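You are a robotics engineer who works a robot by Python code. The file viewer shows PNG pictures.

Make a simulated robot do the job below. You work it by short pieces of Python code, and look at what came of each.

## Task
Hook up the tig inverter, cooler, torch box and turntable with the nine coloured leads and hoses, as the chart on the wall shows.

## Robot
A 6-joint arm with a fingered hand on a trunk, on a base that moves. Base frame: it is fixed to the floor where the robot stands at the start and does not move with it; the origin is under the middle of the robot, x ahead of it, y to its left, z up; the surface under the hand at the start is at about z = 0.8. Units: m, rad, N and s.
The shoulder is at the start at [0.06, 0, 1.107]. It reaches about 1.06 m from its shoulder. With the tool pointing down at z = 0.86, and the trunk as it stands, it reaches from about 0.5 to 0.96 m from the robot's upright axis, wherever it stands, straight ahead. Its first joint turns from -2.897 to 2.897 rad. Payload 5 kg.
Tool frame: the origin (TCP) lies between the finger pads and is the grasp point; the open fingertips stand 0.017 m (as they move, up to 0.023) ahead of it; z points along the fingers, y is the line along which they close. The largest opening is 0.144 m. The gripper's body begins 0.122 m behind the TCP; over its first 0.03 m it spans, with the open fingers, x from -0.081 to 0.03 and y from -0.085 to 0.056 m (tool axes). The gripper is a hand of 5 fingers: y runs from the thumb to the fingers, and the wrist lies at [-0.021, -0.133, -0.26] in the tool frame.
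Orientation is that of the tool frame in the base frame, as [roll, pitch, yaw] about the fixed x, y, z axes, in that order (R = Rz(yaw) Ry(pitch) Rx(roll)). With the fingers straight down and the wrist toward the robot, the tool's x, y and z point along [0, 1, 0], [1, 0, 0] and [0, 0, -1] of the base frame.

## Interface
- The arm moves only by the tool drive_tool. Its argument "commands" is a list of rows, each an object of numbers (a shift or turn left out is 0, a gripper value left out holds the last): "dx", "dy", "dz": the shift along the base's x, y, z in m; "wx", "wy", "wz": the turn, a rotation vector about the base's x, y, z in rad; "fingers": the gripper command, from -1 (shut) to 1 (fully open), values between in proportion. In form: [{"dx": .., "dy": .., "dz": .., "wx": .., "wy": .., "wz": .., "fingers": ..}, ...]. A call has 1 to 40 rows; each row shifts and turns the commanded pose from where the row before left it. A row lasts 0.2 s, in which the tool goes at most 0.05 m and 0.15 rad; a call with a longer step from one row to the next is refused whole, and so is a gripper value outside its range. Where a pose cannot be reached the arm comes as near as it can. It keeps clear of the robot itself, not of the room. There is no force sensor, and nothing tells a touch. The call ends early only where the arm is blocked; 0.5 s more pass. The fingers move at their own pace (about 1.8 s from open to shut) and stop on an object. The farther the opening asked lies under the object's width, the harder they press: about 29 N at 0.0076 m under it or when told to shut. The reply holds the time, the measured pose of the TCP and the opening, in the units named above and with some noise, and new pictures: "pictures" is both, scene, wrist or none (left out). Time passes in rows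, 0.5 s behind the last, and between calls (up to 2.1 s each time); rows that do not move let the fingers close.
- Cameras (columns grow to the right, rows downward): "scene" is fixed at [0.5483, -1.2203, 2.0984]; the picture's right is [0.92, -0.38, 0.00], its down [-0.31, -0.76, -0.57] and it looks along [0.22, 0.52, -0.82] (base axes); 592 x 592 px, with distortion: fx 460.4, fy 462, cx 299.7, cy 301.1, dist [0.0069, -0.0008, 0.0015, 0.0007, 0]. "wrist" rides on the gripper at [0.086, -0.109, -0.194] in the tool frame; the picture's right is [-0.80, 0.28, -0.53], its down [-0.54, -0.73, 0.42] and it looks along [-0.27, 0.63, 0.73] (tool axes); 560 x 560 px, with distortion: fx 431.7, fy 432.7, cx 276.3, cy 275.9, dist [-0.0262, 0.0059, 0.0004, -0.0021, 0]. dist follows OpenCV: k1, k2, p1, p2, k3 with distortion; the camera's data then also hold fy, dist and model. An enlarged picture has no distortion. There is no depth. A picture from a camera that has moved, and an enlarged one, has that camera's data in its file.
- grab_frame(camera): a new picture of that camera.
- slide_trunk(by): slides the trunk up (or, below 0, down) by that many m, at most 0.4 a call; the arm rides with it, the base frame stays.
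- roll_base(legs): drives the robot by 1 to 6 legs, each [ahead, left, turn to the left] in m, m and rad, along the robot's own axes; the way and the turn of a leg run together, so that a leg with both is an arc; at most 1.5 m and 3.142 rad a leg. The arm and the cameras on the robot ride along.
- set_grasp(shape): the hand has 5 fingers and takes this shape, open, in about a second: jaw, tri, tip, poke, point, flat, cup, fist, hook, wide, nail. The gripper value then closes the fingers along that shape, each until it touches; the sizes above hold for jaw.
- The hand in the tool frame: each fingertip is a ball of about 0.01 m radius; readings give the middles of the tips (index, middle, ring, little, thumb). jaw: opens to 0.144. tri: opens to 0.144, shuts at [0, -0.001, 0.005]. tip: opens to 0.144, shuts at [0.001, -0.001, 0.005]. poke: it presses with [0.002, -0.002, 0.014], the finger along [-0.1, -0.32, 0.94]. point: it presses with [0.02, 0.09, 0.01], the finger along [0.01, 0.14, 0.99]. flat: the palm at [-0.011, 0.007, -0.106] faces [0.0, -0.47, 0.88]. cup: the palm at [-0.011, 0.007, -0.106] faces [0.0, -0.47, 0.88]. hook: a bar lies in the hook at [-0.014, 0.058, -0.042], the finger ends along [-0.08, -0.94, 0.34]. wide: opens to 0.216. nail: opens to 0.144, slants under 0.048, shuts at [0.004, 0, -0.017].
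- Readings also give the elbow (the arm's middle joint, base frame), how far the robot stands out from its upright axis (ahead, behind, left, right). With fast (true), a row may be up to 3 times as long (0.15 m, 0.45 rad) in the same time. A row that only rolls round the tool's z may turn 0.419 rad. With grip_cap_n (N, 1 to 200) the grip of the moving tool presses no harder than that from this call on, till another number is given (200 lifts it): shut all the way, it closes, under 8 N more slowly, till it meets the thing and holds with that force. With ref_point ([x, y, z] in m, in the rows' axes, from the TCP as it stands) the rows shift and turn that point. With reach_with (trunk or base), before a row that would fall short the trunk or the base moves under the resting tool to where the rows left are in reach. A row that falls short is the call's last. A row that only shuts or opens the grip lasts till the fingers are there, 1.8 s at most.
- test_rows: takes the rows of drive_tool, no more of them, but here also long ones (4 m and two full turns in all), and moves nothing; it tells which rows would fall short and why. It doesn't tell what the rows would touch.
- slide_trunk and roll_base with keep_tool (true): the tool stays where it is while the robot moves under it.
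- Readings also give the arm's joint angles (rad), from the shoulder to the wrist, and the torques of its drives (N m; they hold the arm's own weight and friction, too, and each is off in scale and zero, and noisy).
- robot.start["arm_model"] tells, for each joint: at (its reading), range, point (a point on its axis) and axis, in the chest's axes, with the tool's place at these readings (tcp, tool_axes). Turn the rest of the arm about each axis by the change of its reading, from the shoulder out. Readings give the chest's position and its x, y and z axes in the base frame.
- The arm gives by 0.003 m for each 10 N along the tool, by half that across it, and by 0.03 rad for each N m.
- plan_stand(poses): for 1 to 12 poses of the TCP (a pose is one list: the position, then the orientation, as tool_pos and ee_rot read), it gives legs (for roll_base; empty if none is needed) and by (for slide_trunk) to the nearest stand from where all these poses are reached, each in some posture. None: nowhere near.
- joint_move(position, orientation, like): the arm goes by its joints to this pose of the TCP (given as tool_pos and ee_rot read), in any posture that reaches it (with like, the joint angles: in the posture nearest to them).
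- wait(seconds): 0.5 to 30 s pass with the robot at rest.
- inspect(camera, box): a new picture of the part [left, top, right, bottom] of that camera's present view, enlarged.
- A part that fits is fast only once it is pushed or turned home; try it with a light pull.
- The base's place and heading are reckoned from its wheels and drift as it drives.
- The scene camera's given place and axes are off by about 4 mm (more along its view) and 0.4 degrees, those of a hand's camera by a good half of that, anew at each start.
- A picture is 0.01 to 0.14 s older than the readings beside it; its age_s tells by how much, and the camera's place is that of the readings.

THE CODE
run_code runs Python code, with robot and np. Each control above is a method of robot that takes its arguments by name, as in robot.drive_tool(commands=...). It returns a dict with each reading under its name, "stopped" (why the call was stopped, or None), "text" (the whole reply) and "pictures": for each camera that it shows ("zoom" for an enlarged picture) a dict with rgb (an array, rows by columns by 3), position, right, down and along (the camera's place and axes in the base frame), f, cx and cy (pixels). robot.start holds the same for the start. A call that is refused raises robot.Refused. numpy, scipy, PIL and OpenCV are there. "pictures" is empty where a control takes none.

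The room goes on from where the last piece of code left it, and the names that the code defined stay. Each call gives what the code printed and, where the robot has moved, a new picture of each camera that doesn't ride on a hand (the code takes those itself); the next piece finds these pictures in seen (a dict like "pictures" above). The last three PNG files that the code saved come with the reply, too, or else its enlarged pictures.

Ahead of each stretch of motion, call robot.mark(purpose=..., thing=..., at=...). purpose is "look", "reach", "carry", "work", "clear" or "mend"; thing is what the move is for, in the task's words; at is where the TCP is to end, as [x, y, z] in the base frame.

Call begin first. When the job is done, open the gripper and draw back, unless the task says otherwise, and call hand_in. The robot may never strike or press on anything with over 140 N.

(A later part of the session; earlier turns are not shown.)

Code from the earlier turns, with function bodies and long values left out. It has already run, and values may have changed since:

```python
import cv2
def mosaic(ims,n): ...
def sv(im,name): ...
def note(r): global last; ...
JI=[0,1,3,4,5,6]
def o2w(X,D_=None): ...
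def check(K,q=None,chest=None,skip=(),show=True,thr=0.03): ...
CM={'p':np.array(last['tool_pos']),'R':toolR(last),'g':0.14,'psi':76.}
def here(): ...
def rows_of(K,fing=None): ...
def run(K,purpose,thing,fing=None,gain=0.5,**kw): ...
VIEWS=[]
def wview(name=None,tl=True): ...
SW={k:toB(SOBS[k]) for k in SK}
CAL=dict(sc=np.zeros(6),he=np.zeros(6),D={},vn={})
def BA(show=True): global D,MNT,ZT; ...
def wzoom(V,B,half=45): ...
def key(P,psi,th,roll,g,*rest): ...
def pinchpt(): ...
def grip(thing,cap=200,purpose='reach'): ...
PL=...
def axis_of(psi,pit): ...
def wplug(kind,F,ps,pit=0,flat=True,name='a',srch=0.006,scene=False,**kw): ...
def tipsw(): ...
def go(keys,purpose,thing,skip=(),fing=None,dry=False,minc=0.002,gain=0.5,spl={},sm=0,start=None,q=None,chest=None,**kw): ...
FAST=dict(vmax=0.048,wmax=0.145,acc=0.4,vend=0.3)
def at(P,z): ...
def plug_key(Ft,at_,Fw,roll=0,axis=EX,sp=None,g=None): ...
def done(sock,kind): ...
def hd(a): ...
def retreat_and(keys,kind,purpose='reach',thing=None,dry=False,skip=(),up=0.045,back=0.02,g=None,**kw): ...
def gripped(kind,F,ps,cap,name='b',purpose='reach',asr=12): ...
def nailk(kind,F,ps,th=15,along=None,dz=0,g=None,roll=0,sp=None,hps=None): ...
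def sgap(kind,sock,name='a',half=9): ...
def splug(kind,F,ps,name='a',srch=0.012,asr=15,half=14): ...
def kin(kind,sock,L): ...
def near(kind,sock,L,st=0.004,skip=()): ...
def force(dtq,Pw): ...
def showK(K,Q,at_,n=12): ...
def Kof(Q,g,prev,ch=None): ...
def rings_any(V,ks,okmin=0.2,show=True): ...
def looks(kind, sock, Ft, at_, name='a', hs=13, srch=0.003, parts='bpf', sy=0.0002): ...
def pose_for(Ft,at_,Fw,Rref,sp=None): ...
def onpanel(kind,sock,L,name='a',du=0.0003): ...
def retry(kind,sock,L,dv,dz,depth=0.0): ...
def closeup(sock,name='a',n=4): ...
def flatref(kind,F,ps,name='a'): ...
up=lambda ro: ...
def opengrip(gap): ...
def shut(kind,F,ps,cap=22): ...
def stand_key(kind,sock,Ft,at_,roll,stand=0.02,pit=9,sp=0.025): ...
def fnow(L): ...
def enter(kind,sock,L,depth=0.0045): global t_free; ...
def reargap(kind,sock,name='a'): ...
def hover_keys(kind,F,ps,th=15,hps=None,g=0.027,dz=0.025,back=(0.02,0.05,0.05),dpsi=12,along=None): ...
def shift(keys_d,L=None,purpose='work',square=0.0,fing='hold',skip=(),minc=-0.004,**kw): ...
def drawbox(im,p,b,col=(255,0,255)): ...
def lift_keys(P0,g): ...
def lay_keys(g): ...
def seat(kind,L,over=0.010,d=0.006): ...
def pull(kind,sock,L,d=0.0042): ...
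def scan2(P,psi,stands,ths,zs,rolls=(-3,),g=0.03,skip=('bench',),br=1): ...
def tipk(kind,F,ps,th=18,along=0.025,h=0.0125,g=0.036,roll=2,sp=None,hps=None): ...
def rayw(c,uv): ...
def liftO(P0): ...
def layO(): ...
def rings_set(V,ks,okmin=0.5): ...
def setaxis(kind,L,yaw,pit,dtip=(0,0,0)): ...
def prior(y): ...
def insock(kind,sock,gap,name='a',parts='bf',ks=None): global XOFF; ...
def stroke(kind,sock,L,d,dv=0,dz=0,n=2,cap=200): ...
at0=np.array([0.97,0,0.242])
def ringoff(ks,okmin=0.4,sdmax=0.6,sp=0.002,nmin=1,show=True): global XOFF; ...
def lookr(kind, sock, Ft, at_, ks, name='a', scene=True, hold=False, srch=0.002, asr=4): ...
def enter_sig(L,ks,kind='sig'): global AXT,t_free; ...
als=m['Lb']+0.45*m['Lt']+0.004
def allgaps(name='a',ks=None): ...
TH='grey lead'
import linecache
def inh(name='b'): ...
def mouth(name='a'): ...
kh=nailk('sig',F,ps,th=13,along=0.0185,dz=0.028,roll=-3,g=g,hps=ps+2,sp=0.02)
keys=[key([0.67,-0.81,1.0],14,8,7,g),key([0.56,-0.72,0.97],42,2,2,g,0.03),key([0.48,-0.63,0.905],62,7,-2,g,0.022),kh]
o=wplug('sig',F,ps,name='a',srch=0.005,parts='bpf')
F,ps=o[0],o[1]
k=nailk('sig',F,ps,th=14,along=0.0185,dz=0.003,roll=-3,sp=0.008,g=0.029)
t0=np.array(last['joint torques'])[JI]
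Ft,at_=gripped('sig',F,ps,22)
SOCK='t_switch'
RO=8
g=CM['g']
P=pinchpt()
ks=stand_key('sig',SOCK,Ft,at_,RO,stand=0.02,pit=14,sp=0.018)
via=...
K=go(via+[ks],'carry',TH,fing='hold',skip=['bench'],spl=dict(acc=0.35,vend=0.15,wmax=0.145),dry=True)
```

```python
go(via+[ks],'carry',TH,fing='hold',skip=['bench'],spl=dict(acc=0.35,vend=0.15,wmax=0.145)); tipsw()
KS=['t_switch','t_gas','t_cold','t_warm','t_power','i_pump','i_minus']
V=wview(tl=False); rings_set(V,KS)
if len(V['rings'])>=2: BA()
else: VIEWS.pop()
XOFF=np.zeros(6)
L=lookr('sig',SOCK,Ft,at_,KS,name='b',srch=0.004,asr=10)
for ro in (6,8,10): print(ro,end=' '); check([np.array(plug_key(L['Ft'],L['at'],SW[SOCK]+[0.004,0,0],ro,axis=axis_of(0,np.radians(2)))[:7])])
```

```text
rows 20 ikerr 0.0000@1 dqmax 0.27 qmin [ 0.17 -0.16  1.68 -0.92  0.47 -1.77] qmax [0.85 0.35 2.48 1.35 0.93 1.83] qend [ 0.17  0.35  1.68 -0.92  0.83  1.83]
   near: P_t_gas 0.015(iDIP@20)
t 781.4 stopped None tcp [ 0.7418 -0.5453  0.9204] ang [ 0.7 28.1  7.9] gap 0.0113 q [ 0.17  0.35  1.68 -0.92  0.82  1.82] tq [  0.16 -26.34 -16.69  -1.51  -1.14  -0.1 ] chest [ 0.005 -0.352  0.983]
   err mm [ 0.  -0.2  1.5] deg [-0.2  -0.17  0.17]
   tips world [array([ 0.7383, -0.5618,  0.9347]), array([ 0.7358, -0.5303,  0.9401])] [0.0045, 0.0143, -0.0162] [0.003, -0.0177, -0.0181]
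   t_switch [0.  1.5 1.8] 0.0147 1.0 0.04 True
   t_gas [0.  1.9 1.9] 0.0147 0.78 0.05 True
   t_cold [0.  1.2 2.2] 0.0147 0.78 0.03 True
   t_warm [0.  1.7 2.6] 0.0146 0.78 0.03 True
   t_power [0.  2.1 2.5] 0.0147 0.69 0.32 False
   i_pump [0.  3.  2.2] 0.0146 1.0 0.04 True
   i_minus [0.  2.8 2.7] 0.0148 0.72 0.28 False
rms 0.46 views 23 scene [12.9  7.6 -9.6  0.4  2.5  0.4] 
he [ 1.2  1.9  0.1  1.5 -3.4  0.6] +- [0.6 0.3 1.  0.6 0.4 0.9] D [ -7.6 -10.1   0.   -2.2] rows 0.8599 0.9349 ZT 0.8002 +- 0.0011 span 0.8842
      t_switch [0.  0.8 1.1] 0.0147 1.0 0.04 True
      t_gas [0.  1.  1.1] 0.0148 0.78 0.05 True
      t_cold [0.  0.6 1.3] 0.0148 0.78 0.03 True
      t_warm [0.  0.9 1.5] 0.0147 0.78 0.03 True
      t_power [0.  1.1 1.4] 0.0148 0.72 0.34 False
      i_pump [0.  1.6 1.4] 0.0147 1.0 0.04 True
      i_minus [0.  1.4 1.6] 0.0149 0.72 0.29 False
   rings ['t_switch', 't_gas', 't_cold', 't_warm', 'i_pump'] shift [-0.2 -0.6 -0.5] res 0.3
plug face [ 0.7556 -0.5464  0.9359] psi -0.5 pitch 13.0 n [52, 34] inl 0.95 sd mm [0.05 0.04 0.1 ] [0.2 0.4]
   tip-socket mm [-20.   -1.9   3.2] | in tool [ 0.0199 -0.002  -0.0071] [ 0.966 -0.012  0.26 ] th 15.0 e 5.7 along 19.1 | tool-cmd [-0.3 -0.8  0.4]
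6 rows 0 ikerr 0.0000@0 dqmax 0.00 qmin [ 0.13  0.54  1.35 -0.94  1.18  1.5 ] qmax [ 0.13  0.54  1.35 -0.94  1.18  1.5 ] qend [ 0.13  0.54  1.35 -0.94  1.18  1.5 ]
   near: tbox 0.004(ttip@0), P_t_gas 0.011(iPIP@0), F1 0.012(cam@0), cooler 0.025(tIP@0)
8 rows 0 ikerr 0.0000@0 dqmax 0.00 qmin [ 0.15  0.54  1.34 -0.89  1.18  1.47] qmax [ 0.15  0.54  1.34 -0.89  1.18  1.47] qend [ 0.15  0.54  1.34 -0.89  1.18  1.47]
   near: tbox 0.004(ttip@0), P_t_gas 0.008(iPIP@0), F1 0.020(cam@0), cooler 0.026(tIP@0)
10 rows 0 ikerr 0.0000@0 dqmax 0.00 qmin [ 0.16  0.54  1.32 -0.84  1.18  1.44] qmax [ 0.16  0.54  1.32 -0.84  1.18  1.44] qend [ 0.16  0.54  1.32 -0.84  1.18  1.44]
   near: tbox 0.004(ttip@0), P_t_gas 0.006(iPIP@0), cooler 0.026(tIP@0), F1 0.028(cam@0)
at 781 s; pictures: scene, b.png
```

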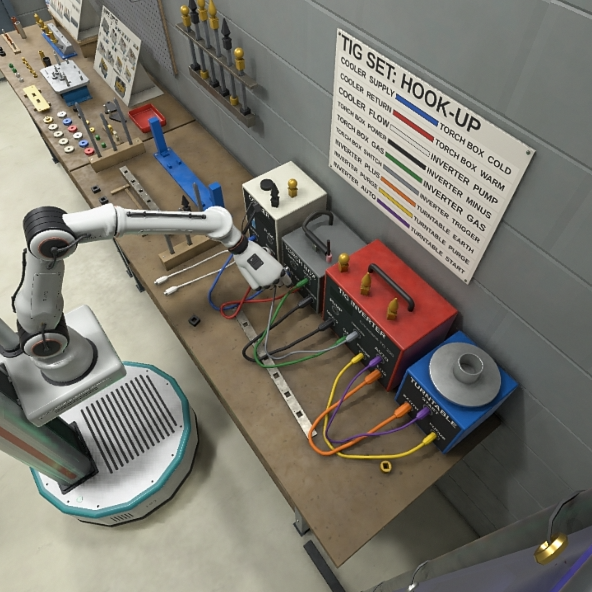

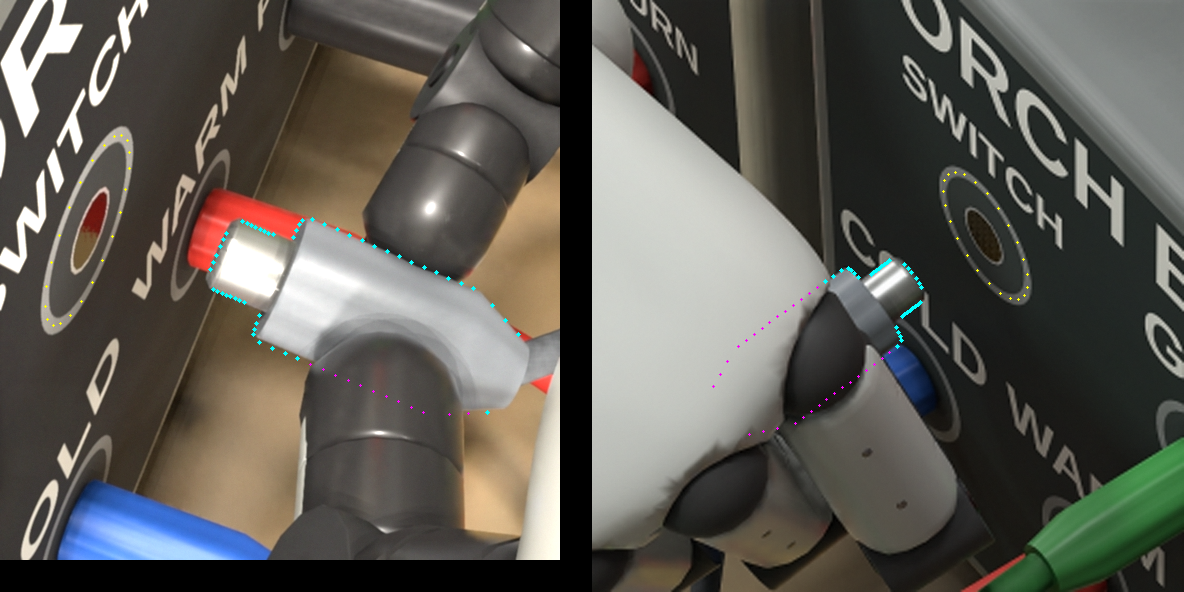

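```python
AXT=axis_of(0,np.radians(13)); L=near('sig',SOCK,L,st=0.0045)
L=lookr('sig',SOCK,L['Ft'],L['at'],KS,name='b',scene=True,hold=False); a=mouth('a')
```

```text
rows 2 ikerr 0.0000@0 dqmax 0.03 qmin [ 0.16  0.35  1.63 -0.92  0.83  1.81] qmax [ 0.17  0.39  1.68 -0.92  0.84  1.82] qend [ 0.16  0.39  1.63 -0.92  0.84  1.81]
   near: P_t_gas 0.004(iPIP@2), tbox 0.022(itip@2)
t 782.2 stopped None tcp [ 0.7566 -0.5446  0.9158] ang [ 1.2 27.9  7.9] gap 0.0113 q [ 0.17  0.39  1.63 -0.91  0.83  1.8 ] tq [ -0.48 -27.83 -16.95  -1.7   -1.27   0.03] chest [ 0.005 -0.353  0.983]
   err mm [-0.5 -0.8 -0.7] deg [0.02 0.15 0.2 ]
   by kinematics: tip-socket [-5.3 -0.6 -1.3] gap 14.8 axis [ 0.  12.7]
      t_switch [ 0.  -1.3 -3.6] 0.015 1.0 0.04 True
      t_gas [ 0.  -1.9 -3.3] 0.0149 0.78 0.03 True
      t_cold [ 0.  -1.1 -5.2] 0.015 0.78 0.04 True
      t_warm [ 0.  -1.6 -4.7] 0.0151 0.44 0.05 True
      t_power [ 0.  -2.4 -4.7] 0.0151 0.72 0.29 False
      i_pump [ 0.  -2.7 -3.1] 0.0149 1.0 0.05 True
      i_minus [ 0.  -3.2 -4.2] 0.0151 0.72 0.33 False
   rings ['t_switch', 't_gas', 't_cold', 't_warm', 'i_pump'] shift [ 0.3 -0.1  0.7] res 0.7
plug face [ 0.7705 -0.5445  0.9334] psi 0.3 pitch 14.0 n [52, 31] inl 0.89 sd mm [0.05 0.05 0.11] [0.2 0.5]
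   tip-socket mm [-5.1  0.1  0.9] | in tool [ 0.0201 -0.0023 -0.0078] [ 0.971 -0.021  0.24 ] th 13.9 e 5.4 along 19.0 | tool-cmd [-0.7 -1.   0.4]
at 782 s; pictures: scene, b.png, a.png
```

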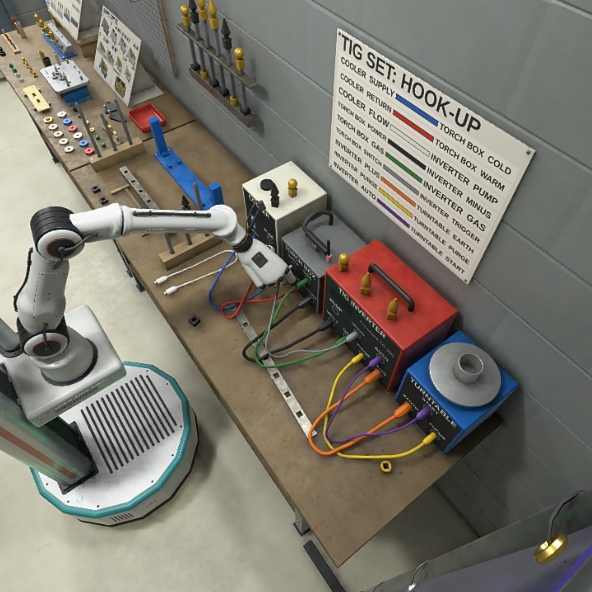

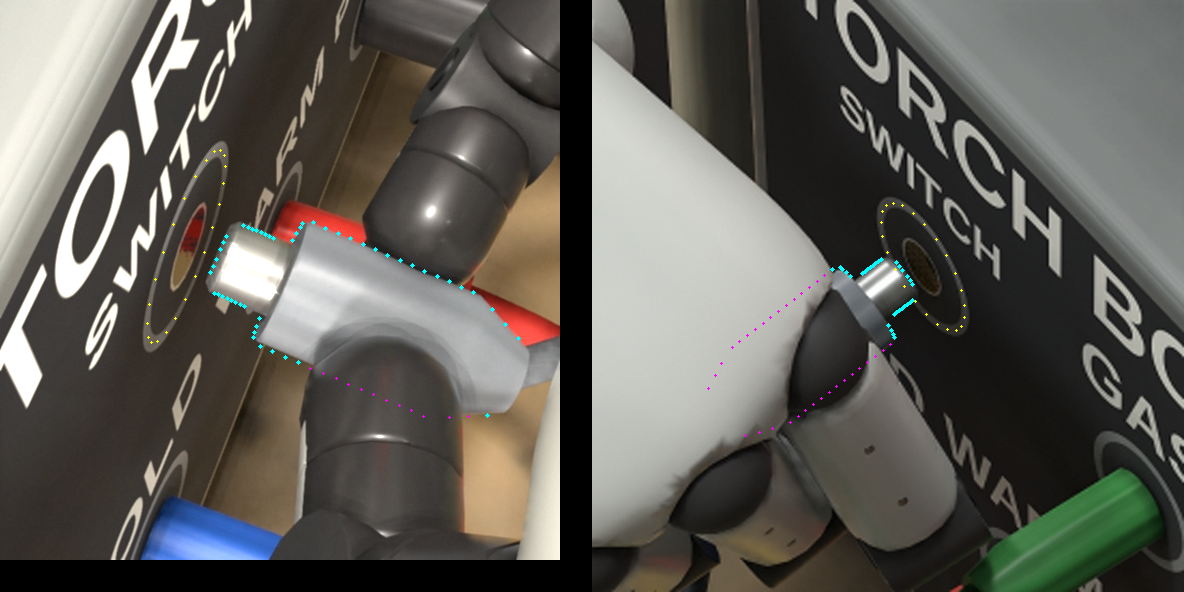

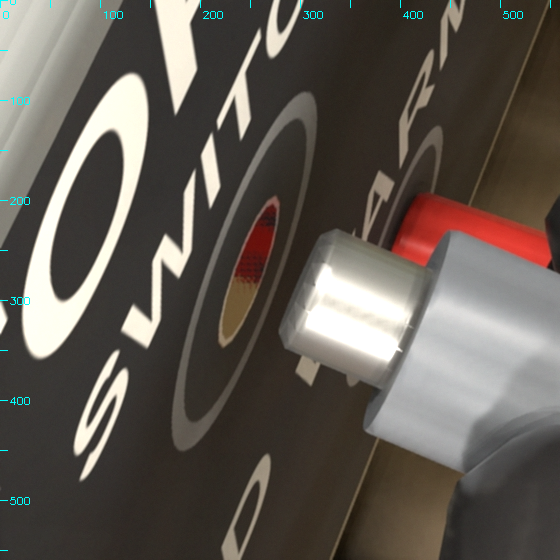

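```python
t_free=np.array(last['joint torques'])[JI]; e=SW[SOCK]-L['tip']; AXT=axis_of(0,np.radians(8))
shift([([0.002,e[1],e[2]+0.0008],0.005),([e[0]+0.003,e[1],e[2]+0.0005],0.004)],L,square=1.0); f=fnow(L); print('   force',f); L=kin('sig',SOCK,L); a=mouth('a'); im=sgap('sig',SOCK,'b')
```

```text
rows 9 ikerr 0.0000@0 dqmax 0.02 qmin [ 0.15  0.39  1.49 -0.92  0.84  1.63] qmax [ 0.16  0.46  1.63 -0.89  1.02  1.81] qend [ 0.15  0.46  1.49 -0.89  1.02  1.63]
   near: P_t_gas 0.004(iPIP@0), tbox 0.014(ttip@9)
t 784.5 stopped None tcp [ 0.7627 -0.5452  0.9191] ang [ 0.1 22.3  8. ] gap 0.0112 q [ 0.16  0.46  1.49 -0.89  1.    1.63] tq [ -0.53 -27.91 -17.84  -1.79  -1.67   0.03] chest [ 0.005 -0.353  0.983]
   err mm [-0.7 -1.4  0.4] deg [-0.03 -0.38  0.15]
   force [-1.9  0.3 -0.1]
   by kinematics: tip-socket [ 2.6 -0.3  1.6] gap 6.9 axis [0.  8.5]
   scene gap t_switch 5.1 mm
at 784 s; pictures: scene, a.png, b.png
```

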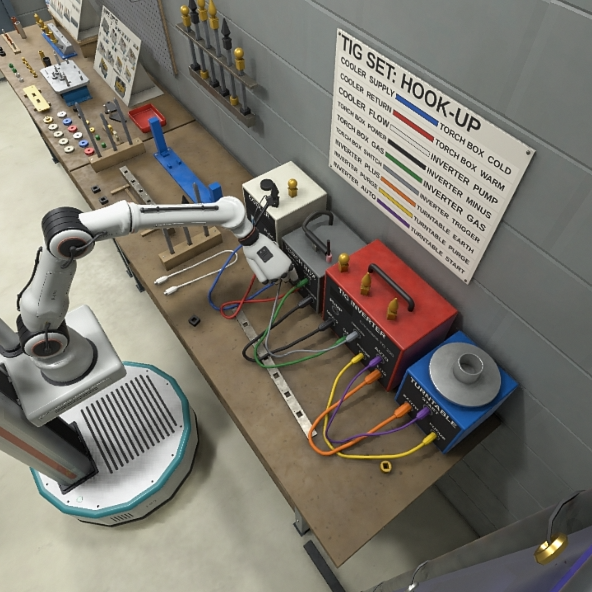

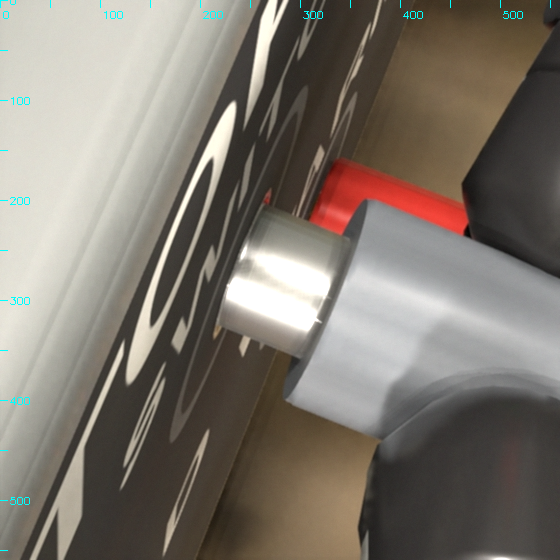

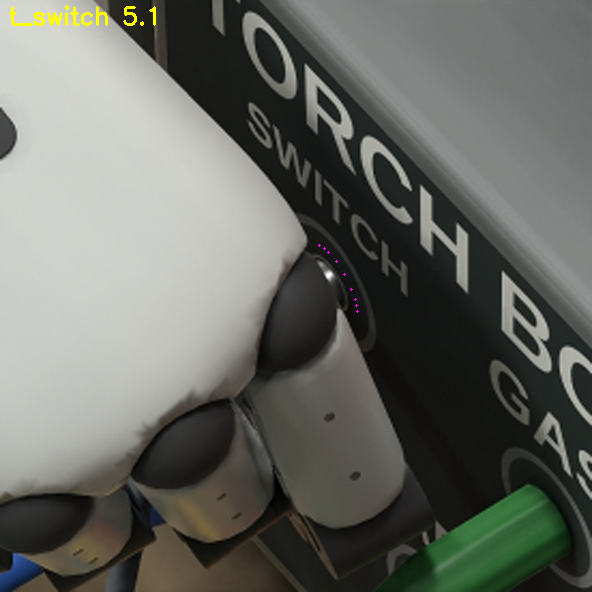

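```python
AXT=axis_of(0,np.radians(3))
shift([([0.003,0,-0.0003],0.005)],L,square=1.0); f=fnow(L); print('   force',f); L=kin('sig',SOCK,L)
assert L['tip'][0]-SW[SOCK][0]>0.0035
L=stroke('sig',SOCK,L,SW[SOCK][0]-L['F'][0]+0.009,0.0004,0.0,cap=200); reargap('sig',SOCK,'a'); im=sgap('sig',SOCK,'b')
S=SW[SOCK]
for ro in (-2,2,5):
    tg=S+[-0.0013-als,0,0.0003]; k=np.array(key(tg,0,32,ro,0.026)); print(ro,end=' '); check([k])
```

```text
rows 7 ikerr 0.0000@6 dqmax 0.02 qmin [ 0.15  0.46  1.35 -0.9   1.02  1.48] qmax [ 0.15  0.53  1.48 -0.89  1.19  1.63] qend [ 0.15  0.53  1.35 -0.9   1.19  1.48]
   near: P_t_gas 0.004(iPIP@0), tbox 0.010(ttip@7), F1 0.020(cam@7), cooler 0.028(tIP@7)
t 786.3 stopped None tcp [ 0.763  -0.5438  0.9215] ang [-0.7 16.7  8.1] gap 0.0094 q [ 0.15  0.52  1.37 -0.89  1.17  1.48] tq [ -2.1  -28.36 -18.29  -1.44  -2.37   0.12] chest [ 0.005 -0.353  0.983]
   err mm [-1.9 -0.   0.6] deg [ 0.13 -0.37  0.18]
   force [-5.1 -1.1  0.1]
   by kinematics: tip-socket [4.8 0.8 2.1] gap 4.8 axis [0. 3.]
rows 0 ikerr 0.0000@0 dqmax 0.00 qmin [ 0.14  0.57  1.29 -0.9   1.21  1.46] qmax [ 0.14  0.57  1.29 -0.9   1.21  1.46] qend [ 0.14  0.57  1.29 -0.9   1.21  1.46]
   near: tbox -0.003(ttip@0), P_t_gas 0.008(iPIP@0)
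t 787.1 stopped None tcp [ 0.7724 -0.5445  0.923 ] ang [-1.  16.7  8.2] gap 0.0093 q [ 0.15  0.55  1.31 -0.89  1.19  1.46] tq [ -3.82 -29.64 -21.76  -1.38  -5.14   0.65] chest [ 0.004 -0.351  0.984]
   err mm [-6.3 -1.1  2.1] deg [ 0.24 -0.38 -0.08]
   tips world [array([ 0.7724, -0.5625,  0.9361]), array([ 0.7659, -0.5307,  0.9431])] [0.0047, 0.016, -0.0148] [-0.0013, -0.0164, -0.0191]
   force [-18.8  -0.3   0.5]
   by kinematics: tip-socket [14.5 -0.5  2.1] gap -4.8 axis [-0.2  3. ]
   scene gap t_switch 4.5 mm
-2 rows 0 ikerr 0.0000@0 dqmax 0.00 qmin [ 0.1   0.37  1.74 -1.29  0.84  2.17] qmax [ 0.1   0.37  1.74 -1.29  0.84  2.17] qend [ 0.1   0.37  1.74 -1.29  0.84  2.17]
   near: P_t_gas 0.012(iDIP@0), tbox 0.027(itip@0)
2 rows 0 ikerr 0.0000@0 dqmax 0.00 qmin [ 0.12  0.36  1.73 -1.17  0.8   2.1 ] qmax [ 0.12  0.36  1.73 -1.17  0.8   2.1 ] qend [ 0.12  0.36  1.73 -1.17  0.8   2.1 ]
   near: P_t_gas 0.012(iDIP@0), tbox 0.027(itip@0)
5 rows 0 ikerr 0.0000@0 dqmax 0.00 qmin [ 0.14  0.36  1.71 -1.08  0.78  2.03] qmax [ 0.14  0.36  1.71 -1.08  0.78  2.03] qend [ 0.14  0.36  1.71 -1.08  0.78  2.03]
   near: P_t_gas 0.011(iDIP@0), tbox 0.027(itip@0)
at 787 s; pictures: scene, a.png, b.png
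```

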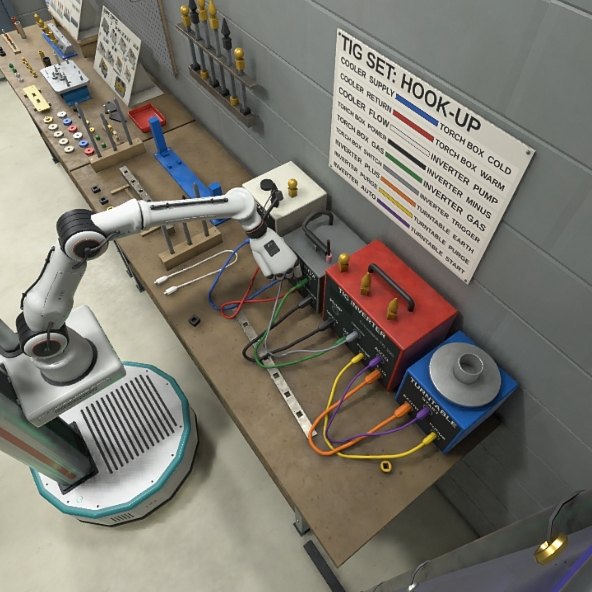

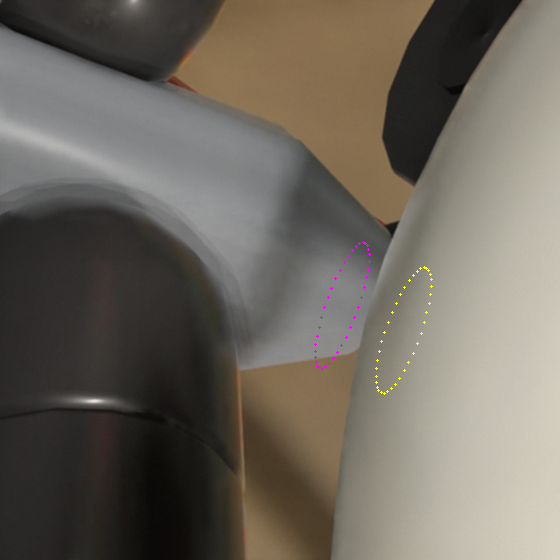

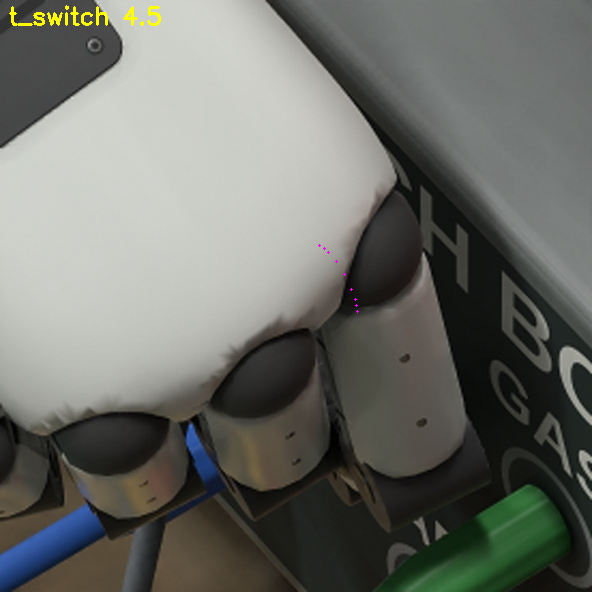

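```python
m=PL['sig']; k=np.array(here()); ka=k.copy(); ka[:3]=o2w(last['tool_pos'])+[-0.003,0.0005,-0.001]; ka[6]=0.028
run(np.array([k,ka,ka,ka]),'work',TH,gain=0.0)
tg=S+[-0.0025-als,0,0.0003]
go([key(tg+[0.012,0,0.003],-1,24,6,0.028,0.012),key(tg,0,32,4,0.026,0.007)],'work',TH,gain=0.3,spl=dict(acc=0.3,vend=0.1),minc=-0.006); tipsw()
im=sgap('sig',SOCK,'b',half=12); L=insock('sig',SOCK,0.0025,ks=['t_switch','t_gas','t_cold','t_warm','i_pump'],parts='bf')
```

```text
t 788.1 stopped None tcp [ 0.7696 -0.5424  0.9208] ang [-0.5 16.6  8.1] gap 0.0245 q [ 0.15  0.54  1.34 -0.89  1.18  1.47] tq [ -0.07 -30.16 -16.79  -1.86  -1.13  -0.02] chest [ 0.006 -0.352  0.984]
   err mm [ 0.2  1.5 -1.2] deg [ 0.09 -0.25  0.39]
rows 11 ikerr 0.0000@3 dqmax 0.07 qmin [ 0.13  0.35  1.34 -1.11  0.79  1.47] qmax [ 0.15  0.54  1.73 -0.9   1.19  2.06] qend [ 0.13  0.35  1.73 -1.11  0.79  2.06]
   near: tbox 0.006(ttip@0), P_t_gas 0.008(iPIP@0), F1 0.019(cam@0), cooler 0.022(tIP@0)
t 790.9 stopped None tcp [ 0.7514 -0.5441  0.9189] ang [ 0.2 32.2  3.8] gap 0.0276 q [ 0.14  0.35  1.73 -1.11  0.78  2.06] tq [ -0.55 -26.36 -17.36  -1.8   -0.94  -0.14] chest [ 0.005 -0.352  0.984]
   err mm [-0.9 -0.7  0.2] deg [-0.19 -0.16  0.15]
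   tips world [array([ 0.7452, -0.5695,  0.9319]), array([ 0.7451, -0.5198,  0.9371])] [0.0025, 0.0245, -0.0157] [0.0035, -0.0254, -0.0173]
   scene gap t_switch 6.4 mm
      t_switch [0.  0.3 1.4] 0.0147 0.86 0.13 True
      t_gas [0.  0.4 1.6] 0.0147 0.78 0.05 True
      t_cold [0.  0.3 2. ] 0.0147 0.78 0.04 True
      t_warm [  0.   24.1 -12.2] 0.0152 0.0 nan False
      i_pump [0. 1. 2.] 0.0147 1.0 0.07 True
   rings ['t_switch', 't_gas', 't_cold', 'i_pump'] shift [ 0.2 -0.3 -0.4] res 0.3
plug face [ 0.7801 -0.5447  0.934 ] psi 2.7 pitch 5.8 n [42, 33] inl 0.96 sd mm [0.05 0.06 0.12] [0.2 0.4]
   face-socket [-4.9 -0.1 -0.9] axis off pinch [-1.8  0.9  3.8] along 34.6 pinch-socket [-39.7  -1.1  -0.1]
at 791 s; pictures: scene, b.png, a.png
```

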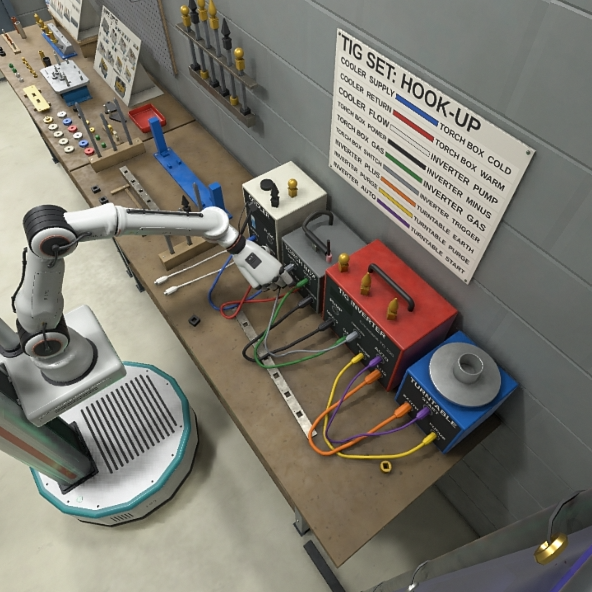

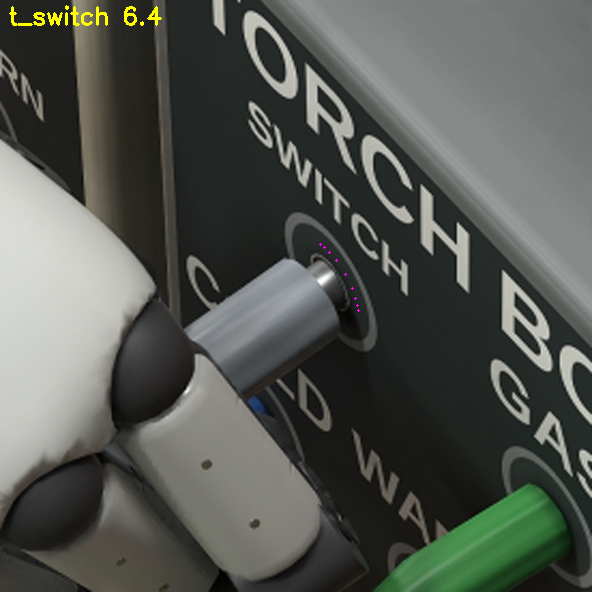

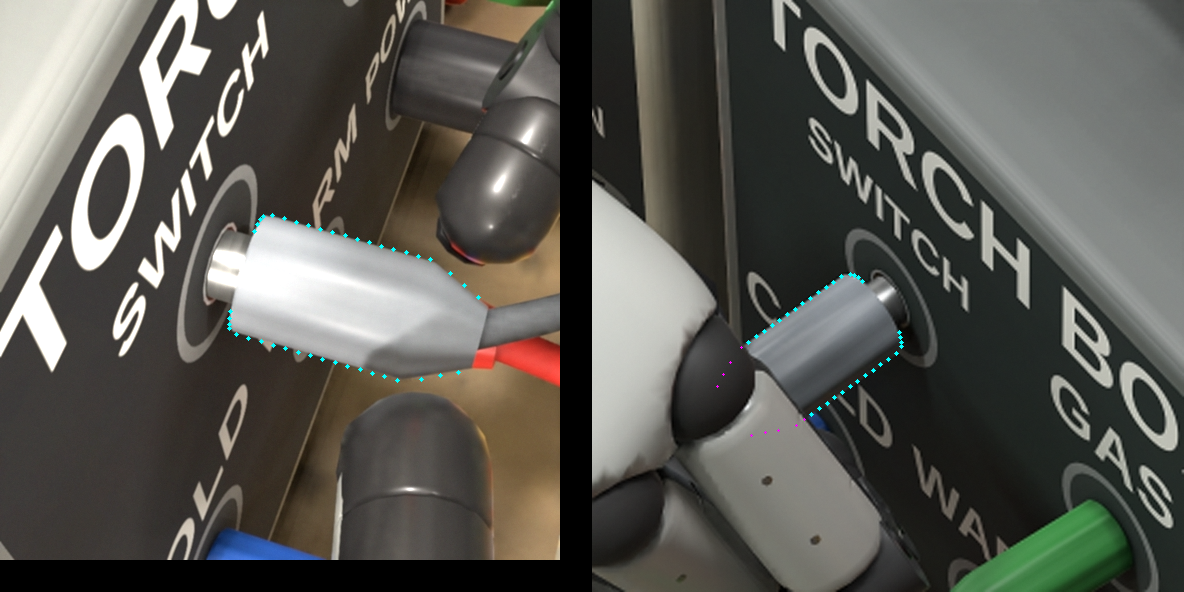

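```python
t_free=np.array(last['joint torques'])[JI]
shift([([-0.0022,-0.0006,-0.0028],0.004)],fing=None); grip(TH,cap=20,purpose='work'); tipsw(); CM['g']=0.012
ims=[sgap('sig',SOCK,None,half=8)]
shift([([0.003,0.0012,0.0028],0.003)],minc=-0.01); print('   force',fnow(L)); ims.append(sgap('sig',SOCK,None,half=8))
L=stroke('sig',SOCK,L,0.012,0.0005,0.0005,cap=22); ims.append(sgap('sig',SOCK,None,half=8))
V=wview(tl=False); i=len(VIEWS)-1; CAL['vn'][i]=XOFF; a=wzoom(V,SW[SOCK]-[0.02,0,0],80); VIEWS.pop(); CAL['vn'].pop(i,None); ims.append(cv2.resize(np.array(a['rgb']),(592,592)))
sv(mosaic(ims,2),'a')
```

```text
rows 1 ikerr 0.0000@0 dqmax 0.01 qmin [ 0.13  0.35  1.73 -1.12  0.78  2.06] qmax [ 0.13  0.35  1.74 -1.11  0.78  2.07] qend [ 0.13  0.35  1.74 -1.12  0.78  2.07]
   near: P_t_gas 0.012(iDIP@0), tbox 0.028(itip@0)
t 791.3 stopped None tcp [ 0.7505 -0.5451  0.9155] ang [ 0.  32.1  3.8] gap 0.0276 q [ 0.14  0.35  1.74 -1.12  0.77  2.08] tq [  0.45 -25.48 -16.85  -1.76  -0.89  -0.14] chest [ 0.005 -0.352  0.984]
   err mm [ 0.6 -0.9 -0.5] deg [-0.13 -0.06 -0.01]
t 793.0 stopped None tcp [ 0.7493 -0.5453  0.9155] ang [ 0.2 32.3  4. ] gap 0.0053 q [ 0.14  0.35  1.74 -1.12  0.77  2.08] tq [ -0.54 -26.45 -17.6   -1.81  -1.32  -0.03] chest [ 0.005 -0.352  0.984]
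   tips [0.0043, 0.0103, -0.0167] [0.003, -0.0166, -0.017]
   tips world [array([ 0.744 , -0.5567,  0.9312]), array([ 0.7427, -0.5298,  0.9326])] [0.0043, 0.0103, -0.0167] [0.003, -0.0166, -0.017]
   scene gap t_switch 6.0 mm
rows 2 ikerr 0.0000@1 dqmax 0.01 qmin [ 0.13  0.35  1.73 -1.12  0.78  2.06] qmax [ 0.13  0.35  1.74 -1.11  0.79  2.07] qend [ 0.13  0.35  1.73 -1.11  0.79  2.06]
   near: P_t_gas 0.015(iPIP@0), tbox 0.028(itip@2)
t 793.8 stopped None tcp [ 0.7493 -0.5451  0.9172] ang [-0.2 32.1  4. ] gap 0.005 q [ 0.13  0.35  1.73 -1.12  0.78  2.07] tq [ -2.35 -27.36 -20.64  -2.17  -2.54   0.21] chest [ 0.004 -0.352  0.984]
   err mm [-3.5 -2.1 -1.6] deg [ 0.02 -0.06 -0.21]
   force [-8.4  0.1 -0.7]
   scene gap t_switch 5.2 mm
rows 0 ikerr 0.0000@0 dqmax 0.00 qmin [ 0.13  0.39  1.68 -1.1   0.8   2.04] qmax [ 0.13  0.39  1.68 -1.1   0.8   2.04] qend [ 0.13  0.39  1.68 -1.1   0.8   2.04]
   near: 
t 794.5 stopped None tcp [ 0.7556 -0.5437  0.9191] ang [-0.4 32.2  4. ] gap 0.0043 q [ 0.13  0.37  1.7  -1.11  0.79  2.06] tq [ -4.96 -27.76 -24.74  -2.66  -5.24   0.49] chest [ 0.003 -0.353  0.984]
   err mm [-9.2 -1.1 -0.2] deg [ 0.01 -0.12 -0.44]
   tips world [array([ 0.7513, -0.5562,  0.9342]), array([ 0.7486, -0.5294,  0.9358])] [0.0049, 0.0115, -0.0157] [0.0023, -0.0153, -0.0171]
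   force [-22.8  -0.3   0.3]
   by kinematics: tip-socket [ 8.6 -0.2  1. ] gap 1.0 axis [2.1 5.9]
   scene gap t_switch 0.3 mm
at 794 s; pictures: scene, a.png
```

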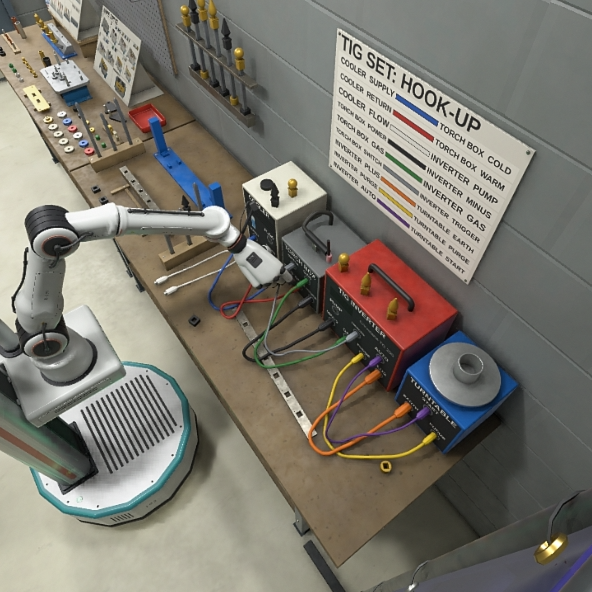

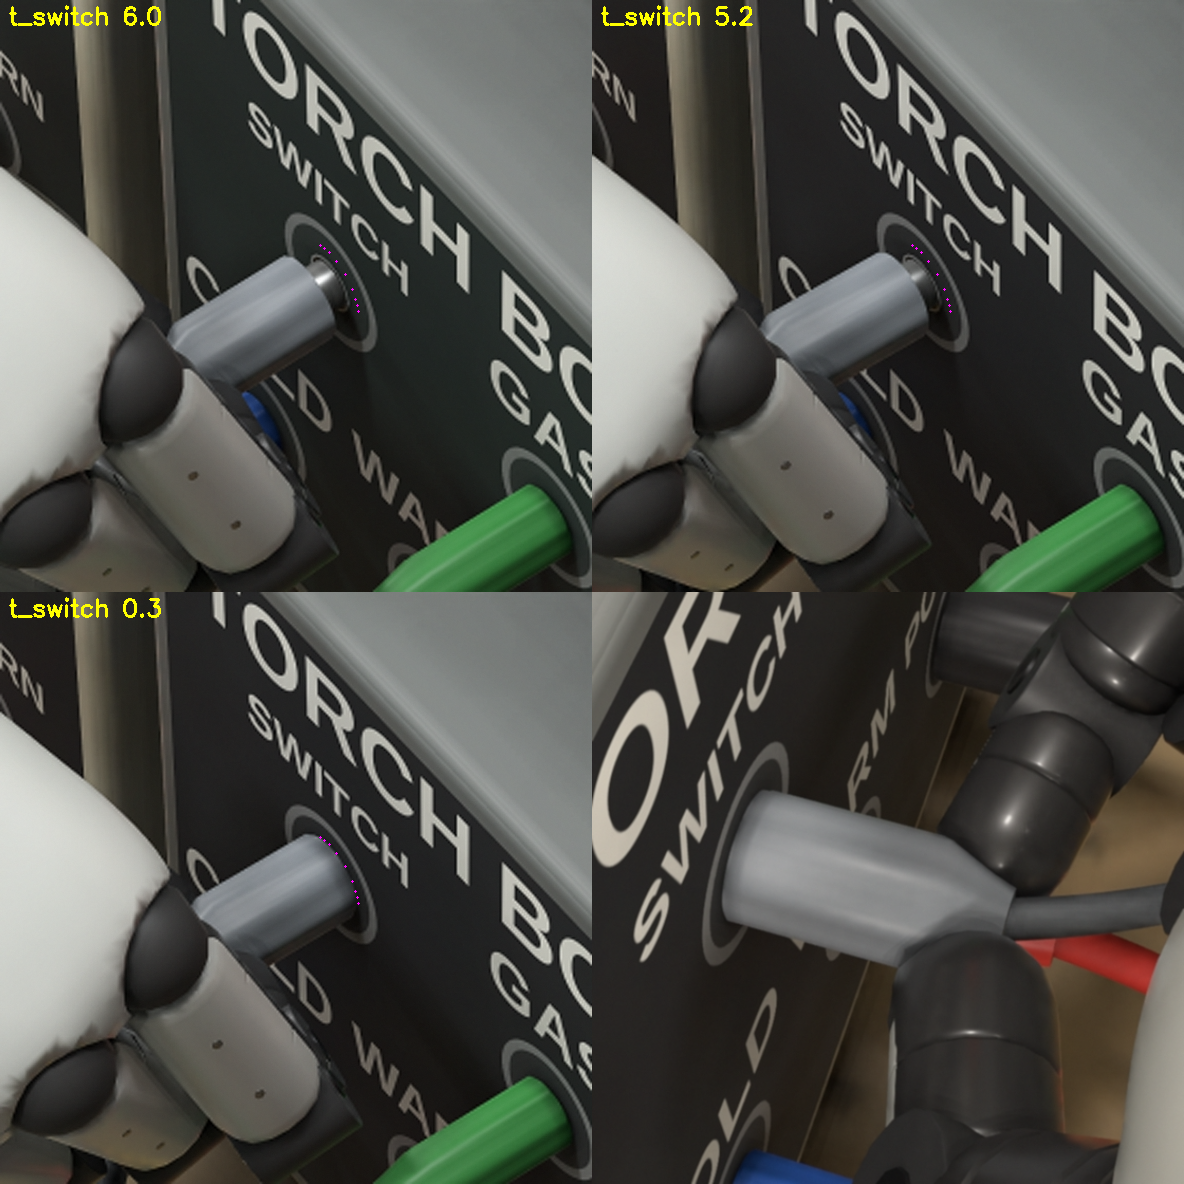

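```python
L=pull('sig',SOCK,L,d=0.003); tipsw(); im=sgap('sig',SOCK,None,half=8); sv(im,'a'); done(SOCK,'sig')
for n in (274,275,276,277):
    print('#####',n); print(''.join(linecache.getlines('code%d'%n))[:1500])
F,ps=splug('sig',[0.426,-0.303],179,'b',half=12,srch=0.006,asr=9); F2,ps2=splug('sig',[0.419,-0.243],179,None,half=12,srch=0.006,asr=9)
```

```text
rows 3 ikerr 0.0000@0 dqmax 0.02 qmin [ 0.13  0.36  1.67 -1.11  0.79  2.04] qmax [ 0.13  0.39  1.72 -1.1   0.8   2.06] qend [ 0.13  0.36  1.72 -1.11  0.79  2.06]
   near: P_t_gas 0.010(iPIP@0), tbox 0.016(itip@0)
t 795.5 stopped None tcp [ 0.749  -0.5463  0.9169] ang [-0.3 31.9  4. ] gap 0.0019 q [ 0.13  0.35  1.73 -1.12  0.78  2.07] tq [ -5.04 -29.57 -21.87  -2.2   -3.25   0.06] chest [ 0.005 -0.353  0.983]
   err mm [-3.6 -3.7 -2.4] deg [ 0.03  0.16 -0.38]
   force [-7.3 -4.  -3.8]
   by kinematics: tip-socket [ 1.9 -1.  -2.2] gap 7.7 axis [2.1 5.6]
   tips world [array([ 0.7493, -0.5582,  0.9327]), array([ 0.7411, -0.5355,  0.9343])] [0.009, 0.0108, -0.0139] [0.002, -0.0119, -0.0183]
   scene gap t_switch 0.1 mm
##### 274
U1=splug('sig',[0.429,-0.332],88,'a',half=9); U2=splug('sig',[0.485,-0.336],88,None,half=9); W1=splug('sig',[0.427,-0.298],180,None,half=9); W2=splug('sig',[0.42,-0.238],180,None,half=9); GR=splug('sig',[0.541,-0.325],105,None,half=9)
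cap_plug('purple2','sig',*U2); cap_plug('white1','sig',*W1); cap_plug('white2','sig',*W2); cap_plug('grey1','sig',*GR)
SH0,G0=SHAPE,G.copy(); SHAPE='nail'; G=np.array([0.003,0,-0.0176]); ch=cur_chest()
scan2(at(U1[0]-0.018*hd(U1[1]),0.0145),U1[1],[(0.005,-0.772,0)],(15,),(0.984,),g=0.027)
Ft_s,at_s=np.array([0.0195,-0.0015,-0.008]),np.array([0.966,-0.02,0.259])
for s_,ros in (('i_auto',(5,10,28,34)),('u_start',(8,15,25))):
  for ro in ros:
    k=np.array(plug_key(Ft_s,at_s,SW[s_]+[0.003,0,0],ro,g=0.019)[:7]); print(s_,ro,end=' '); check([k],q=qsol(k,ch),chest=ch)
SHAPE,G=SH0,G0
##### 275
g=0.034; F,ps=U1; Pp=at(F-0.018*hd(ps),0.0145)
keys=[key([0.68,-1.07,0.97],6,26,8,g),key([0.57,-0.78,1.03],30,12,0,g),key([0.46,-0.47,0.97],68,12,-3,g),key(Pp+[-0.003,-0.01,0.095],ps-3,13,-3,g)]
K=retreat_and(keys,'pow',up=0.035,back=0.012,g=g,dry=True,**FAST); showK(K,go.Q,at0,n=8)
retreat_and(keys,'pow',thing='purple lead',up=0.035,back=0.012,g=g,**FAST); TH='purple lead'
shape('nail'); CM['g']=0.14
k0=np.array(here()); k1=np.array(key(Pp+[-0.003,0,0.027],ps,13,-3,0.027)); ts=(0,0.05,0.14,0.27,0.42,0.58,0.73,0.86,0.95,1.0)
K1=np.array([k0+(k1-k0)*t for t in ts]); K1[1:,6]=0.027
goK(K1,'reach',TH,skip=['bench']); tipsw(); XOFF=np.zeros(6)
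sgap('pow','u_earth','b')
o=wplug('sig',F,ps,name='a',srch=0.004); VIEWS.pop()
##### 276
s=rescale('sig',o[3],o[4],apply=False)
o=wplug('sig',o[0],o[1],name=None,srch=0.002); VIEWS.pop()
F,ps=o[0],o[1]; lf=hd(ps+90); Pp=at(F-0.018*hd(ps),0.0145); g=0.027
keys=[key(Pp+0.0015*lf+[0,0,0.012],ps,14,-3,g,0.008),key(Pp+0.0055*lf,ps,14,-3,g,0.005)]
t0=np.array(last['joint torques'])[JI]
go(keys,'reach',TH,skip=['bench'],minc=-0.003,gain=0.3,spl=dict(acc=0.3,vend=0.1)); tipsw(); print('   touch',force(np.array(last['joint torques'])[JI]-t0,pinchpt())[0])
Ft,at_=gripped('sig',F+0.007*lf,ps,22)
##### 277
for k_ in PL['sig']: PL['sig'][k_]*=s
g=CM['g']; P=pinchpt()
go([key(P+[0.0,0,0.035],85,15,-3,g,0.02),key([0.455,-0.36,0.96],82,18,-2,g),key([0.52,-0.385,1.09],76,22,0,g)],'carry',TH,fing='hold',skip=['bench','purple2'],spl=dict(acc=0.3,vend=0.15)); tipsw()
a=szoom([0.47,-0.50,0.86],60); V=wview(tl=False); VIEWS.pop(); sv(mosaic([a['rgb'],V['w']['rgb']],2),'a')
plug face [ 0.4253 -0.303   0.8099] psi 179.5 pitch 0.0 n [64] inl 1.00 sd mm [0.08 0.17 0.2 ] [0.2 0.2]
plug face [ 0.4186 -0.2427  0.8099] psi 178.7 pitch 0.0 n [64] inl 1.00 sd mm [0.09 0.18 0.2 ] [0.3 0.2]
at 796 s; pictures: scene, a.png, b.png
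```

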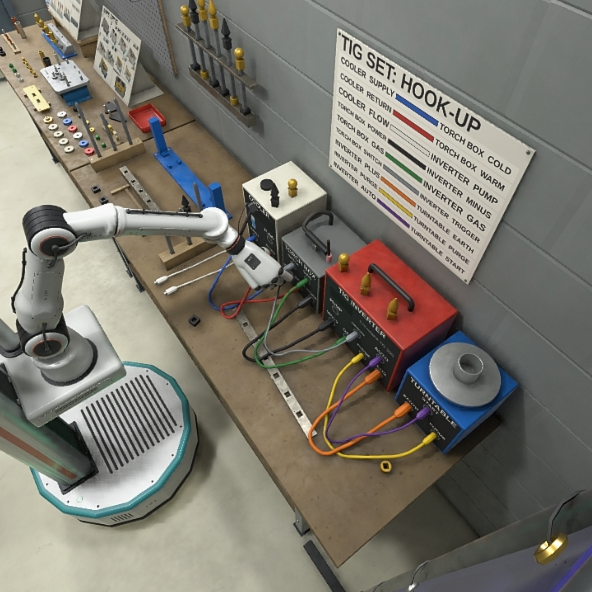

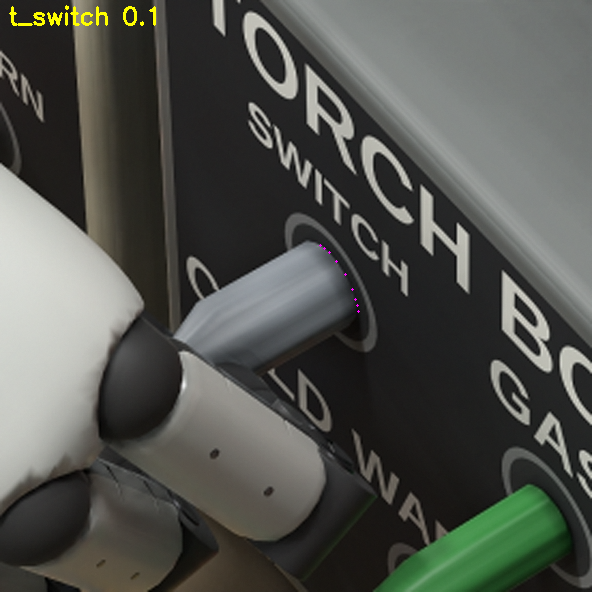

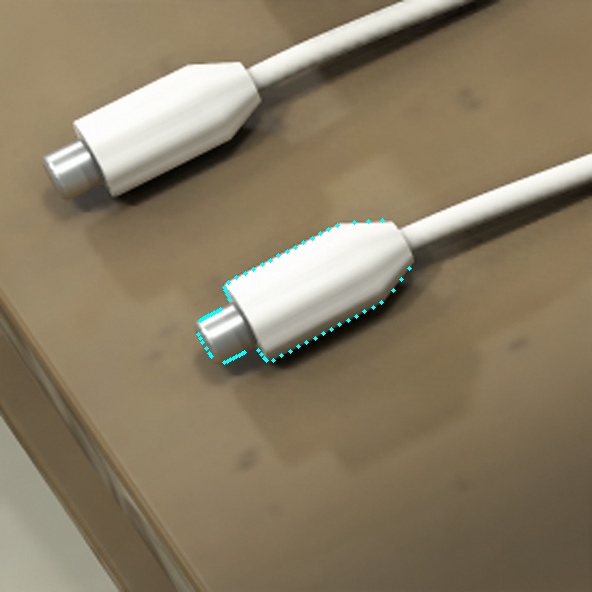

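```python
g=0.027; Pp=at(F-0.0185*hd(ps),0.0145); lf=hd(ps+90)
kh=key(Pp+[0.003,0,0.027],ps-1,13,-3,g,0.018)
for keys in ([key([0.665,-0.55,1.0],14,12,4,g),key([0.575,-0.54,1.01],50,2,1,g),key([0.505,-0.475,0.98],100,4,-2,g),key([0.465,-0.385,0.925],148,10,-3,g),key([0.448,-0.318,0.875],174,13,-3,g,0.025),kh],):
    K=retreat_and(keys,'sig',up=0.035,back=0.015,g=g,dry=True,**FAST); showK(K,go.Q,at0,n=30); print(robot.test_rows(commands=rows_of(np.vstack([here(),K]),None)[:40])['text'][:100])
print(FAST)
```

```text
rows 30 ikerr 0.0000@0 dqmax 0.32 qmin [ 0.14 -0.21  1.71 -1.12  0.68 -2.48] qmax [0.55 0.34 2.17 0.49 1.57 2.07] qend [ 0.21  0.28  2.03  0.23  1.52 -2.48]
   near: P_t_gas 0.010(iDIP@0), white1 0.018(ttip@30), white2 0.021(iDIP@30), rack 0.028(iPIP@30)
      [ 0.749 -0.546  0.917] [ 0. 32.  4.] pin [ 0.95 -0.02  0.31] [ 0.14  0.34  1.74 -1.12  0.78  2.07]
      [ 0.742 -0.547  0.934] [ 0. 32.  4.] pin [ 0.95 -0.02  0.31] [ 0.14  0.31  1.75 -1.09  0.8   2.02]
      [ 0.728 -0.549  0.954] [ 1. 30.  4.] pin [0.96 0.   0.28] [ 0.15  0.26  1.75 -1.03  0.83  1.89]
      [ 0.709 -0.549  0.963] [ 5. 25.  4.] pin [0.98 0.08 0.18] [ 0.17  0.23  1.73 -0.93  0.89  1.64]
      [ 0.686 -0.549  0.973] [10. 18.  4.] pin [0.98 0.17 0.08] [ 0.19  0.2   1.71 -0.87  0.97  1.39]
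      [ 0.664 -0.548  0.98 ] [16. 13.  4.] pin [ 0.96  0.27 -0.01] [ 0.21  0.17  1.71 -0.83  1.01  1.18]
      [ 0.643 -0.547  0.985] [23. 10.  3.] pin [ 0.92  0.39 -0.08] [ 0.22  0.12  1.75 -0.78  0.99  1.  ]
      [ 0.623 -0.545  0.987] [31.  7.  3.] pin [ 0.85  0.51 -0.12] [ 0.25  0.06  1.82 -0.72  0.93  0.84]
      [ 0.603 -0.543  0.989] [39.  5.  2.] pin [ 0.77  0.62 -0.15] [ 0.27 -0.    1.88 -0.65  0.87  0.66]
      [ 0.586 -0.539  0.989] [46.  4.  1.] pin [ 0.67  0.72 -0.18] [ 0.3  -0.06  1.94 -0.54  0.81  0.47]
      [ 0.57  -0.533  0.987] [55.  3.  1.] pin [ 0.57  0.8  -0.19] [ 0.33 -0.11  2.   -0.41  0.74  0.24]
      [ 0.557 -0.525  0.984] [63.  3.  0.] pin [ 0.45  0.87 -0.2 ] [ 0.37 -0.16  2.05 -0.23  0.7  -0.03]
      [ 0.545 -0.515  0.98 ] [71.  3. -0.] pin [ 0.32  0.93 -0.19] [ 0.41 -0.19  2.1  -0.03  0.68 -0.33]
      [ 0.534 -0.504  0.975] [79.  3. -1.] pin [ 0.19  0.96 -0.19] [ 0.45 -0.21  2.13  0.17  0.71 -0.65]
      [ 0.524 -0.493  0.969] [87.  4. -1.] pin [ 0.05  0.98 -0.18] [ 0.49 -0.21  2.15  0.32  0.77 -0.94]
      [ 0.514 -0.481  0.963] [95.  4. -2.] pin [-0.08  0.98 -0.17] [ 0.52 -0.21  2.17  0.42  0.86 -1.2 ]
      [ 0.505 -0.468  0.956] [103.   5.  -2.] pin [-0.22  0.96 -0.16] [ 0.54 -0.19  2.17  0.47  0.96 -1.42]
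      [ 0.497 -0.454  0.948] [111.   6.  -2.] pin [-0.36  0.92 -0.15] [ 0.55 -0.16  2.17  0.49  1.06 -1.6 ]
      [ 0.49  -0.439  0.94 ] [119.   6.  -2.] pin [-0.48  0.87 -0.13] [ 0.55 -0.12  2.16  0.48  1.16 -1.76]
      [ 0.483 -0.424  0.931] [128.   7.  -3.] pin [-0.6   0.79 -0.11] [ 0.54 -0.08  2.14  0.45  1.25 -1.9 ]
      [ 0.476 -0.408  0.921] [136.   8.  -3.] pin [-0.71  0.7  -0.1 ] [ 0.51 -0.03  2.12  0.42  1.34 -2.02]
      [ 0.469 -0.392  0.911] [143.   9.  -3.] pin [-0.8   0.6  -0.08] [ 0.48  0.01  2.1   0.37  1.41 -2.13]
      [ 0.465 -0.38   0.904] [149.  10.  -3.] pin [-0.85  0.52 -0.07] [ 0.45  0.05  2.09  0.34  1.46 -2.19]
      [ 0.462 -0.371  0.897] [153.  11.  -3.] pin [-0.89  0.46 -0.06] [ 0.42  0.07  2.08  0.32  1.48 -2.24]
      [ 0.459 -0.361  0.89 ] [157.  11.  -3.] pin [-0.92  0.39 -0.05] [ 0.39  0.1   2.07  0.3   1.51 -2.28]
      [ 0.456 -0.35   0.882] [161.  12.  -3.] pin [-0.95  0.32 -0.04] [ 0.36  0.13  2.06  0.28  1.53 -2.32]
      [ 0.453 -0.339  0.874] [165.  12.  -3.] pin [-0.97  0.25 -0.03] [ 0.33  0.16  2.05  0.25  1.55 -2.36]
      [ 0.45  -0.328  0.866] [170.  13.  -3.] pin [-0.98  0.18 -0.03] [ 0.29  0.18  2.03  0.23  1.56 -2.4 ]
      [ 0.448 -0.317  0.855] [174.  13.  -3.] pin [-0.99  0.11 -0.02] [ 0.26  0.21  2.02  0.22  1.57 -2.43]
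      [ 0.446 -0.309  0.84 ] [176.  13.  -3.] pin [-1.    0.06 -0.02] [ 0.23  0.25  2.02  0.22  1.55 -2.45]
      [ 0.446 -0.302  0.824] [179.  13.  -3.] pin [-1.    0.03 -0.02] [ 0.21  0.28  2.03  0.23  1.52 -2.48]
      [ 0.446 -0.302  0.824] [179.  13.  -3.] pin [-1.    0.03 -0.02] [ 0.21  0.28  2.03  0.23  1.52 -2.48]
every row is in reach
fingertips at the last pose, as now bent (base frame): [[0.491, -0.192, 0.841]
{'vmax': 0.048, 'wmax': 0.145, 'acc': 0.4, 'vend': 0.3}
at 796 s; pictures: scene
```

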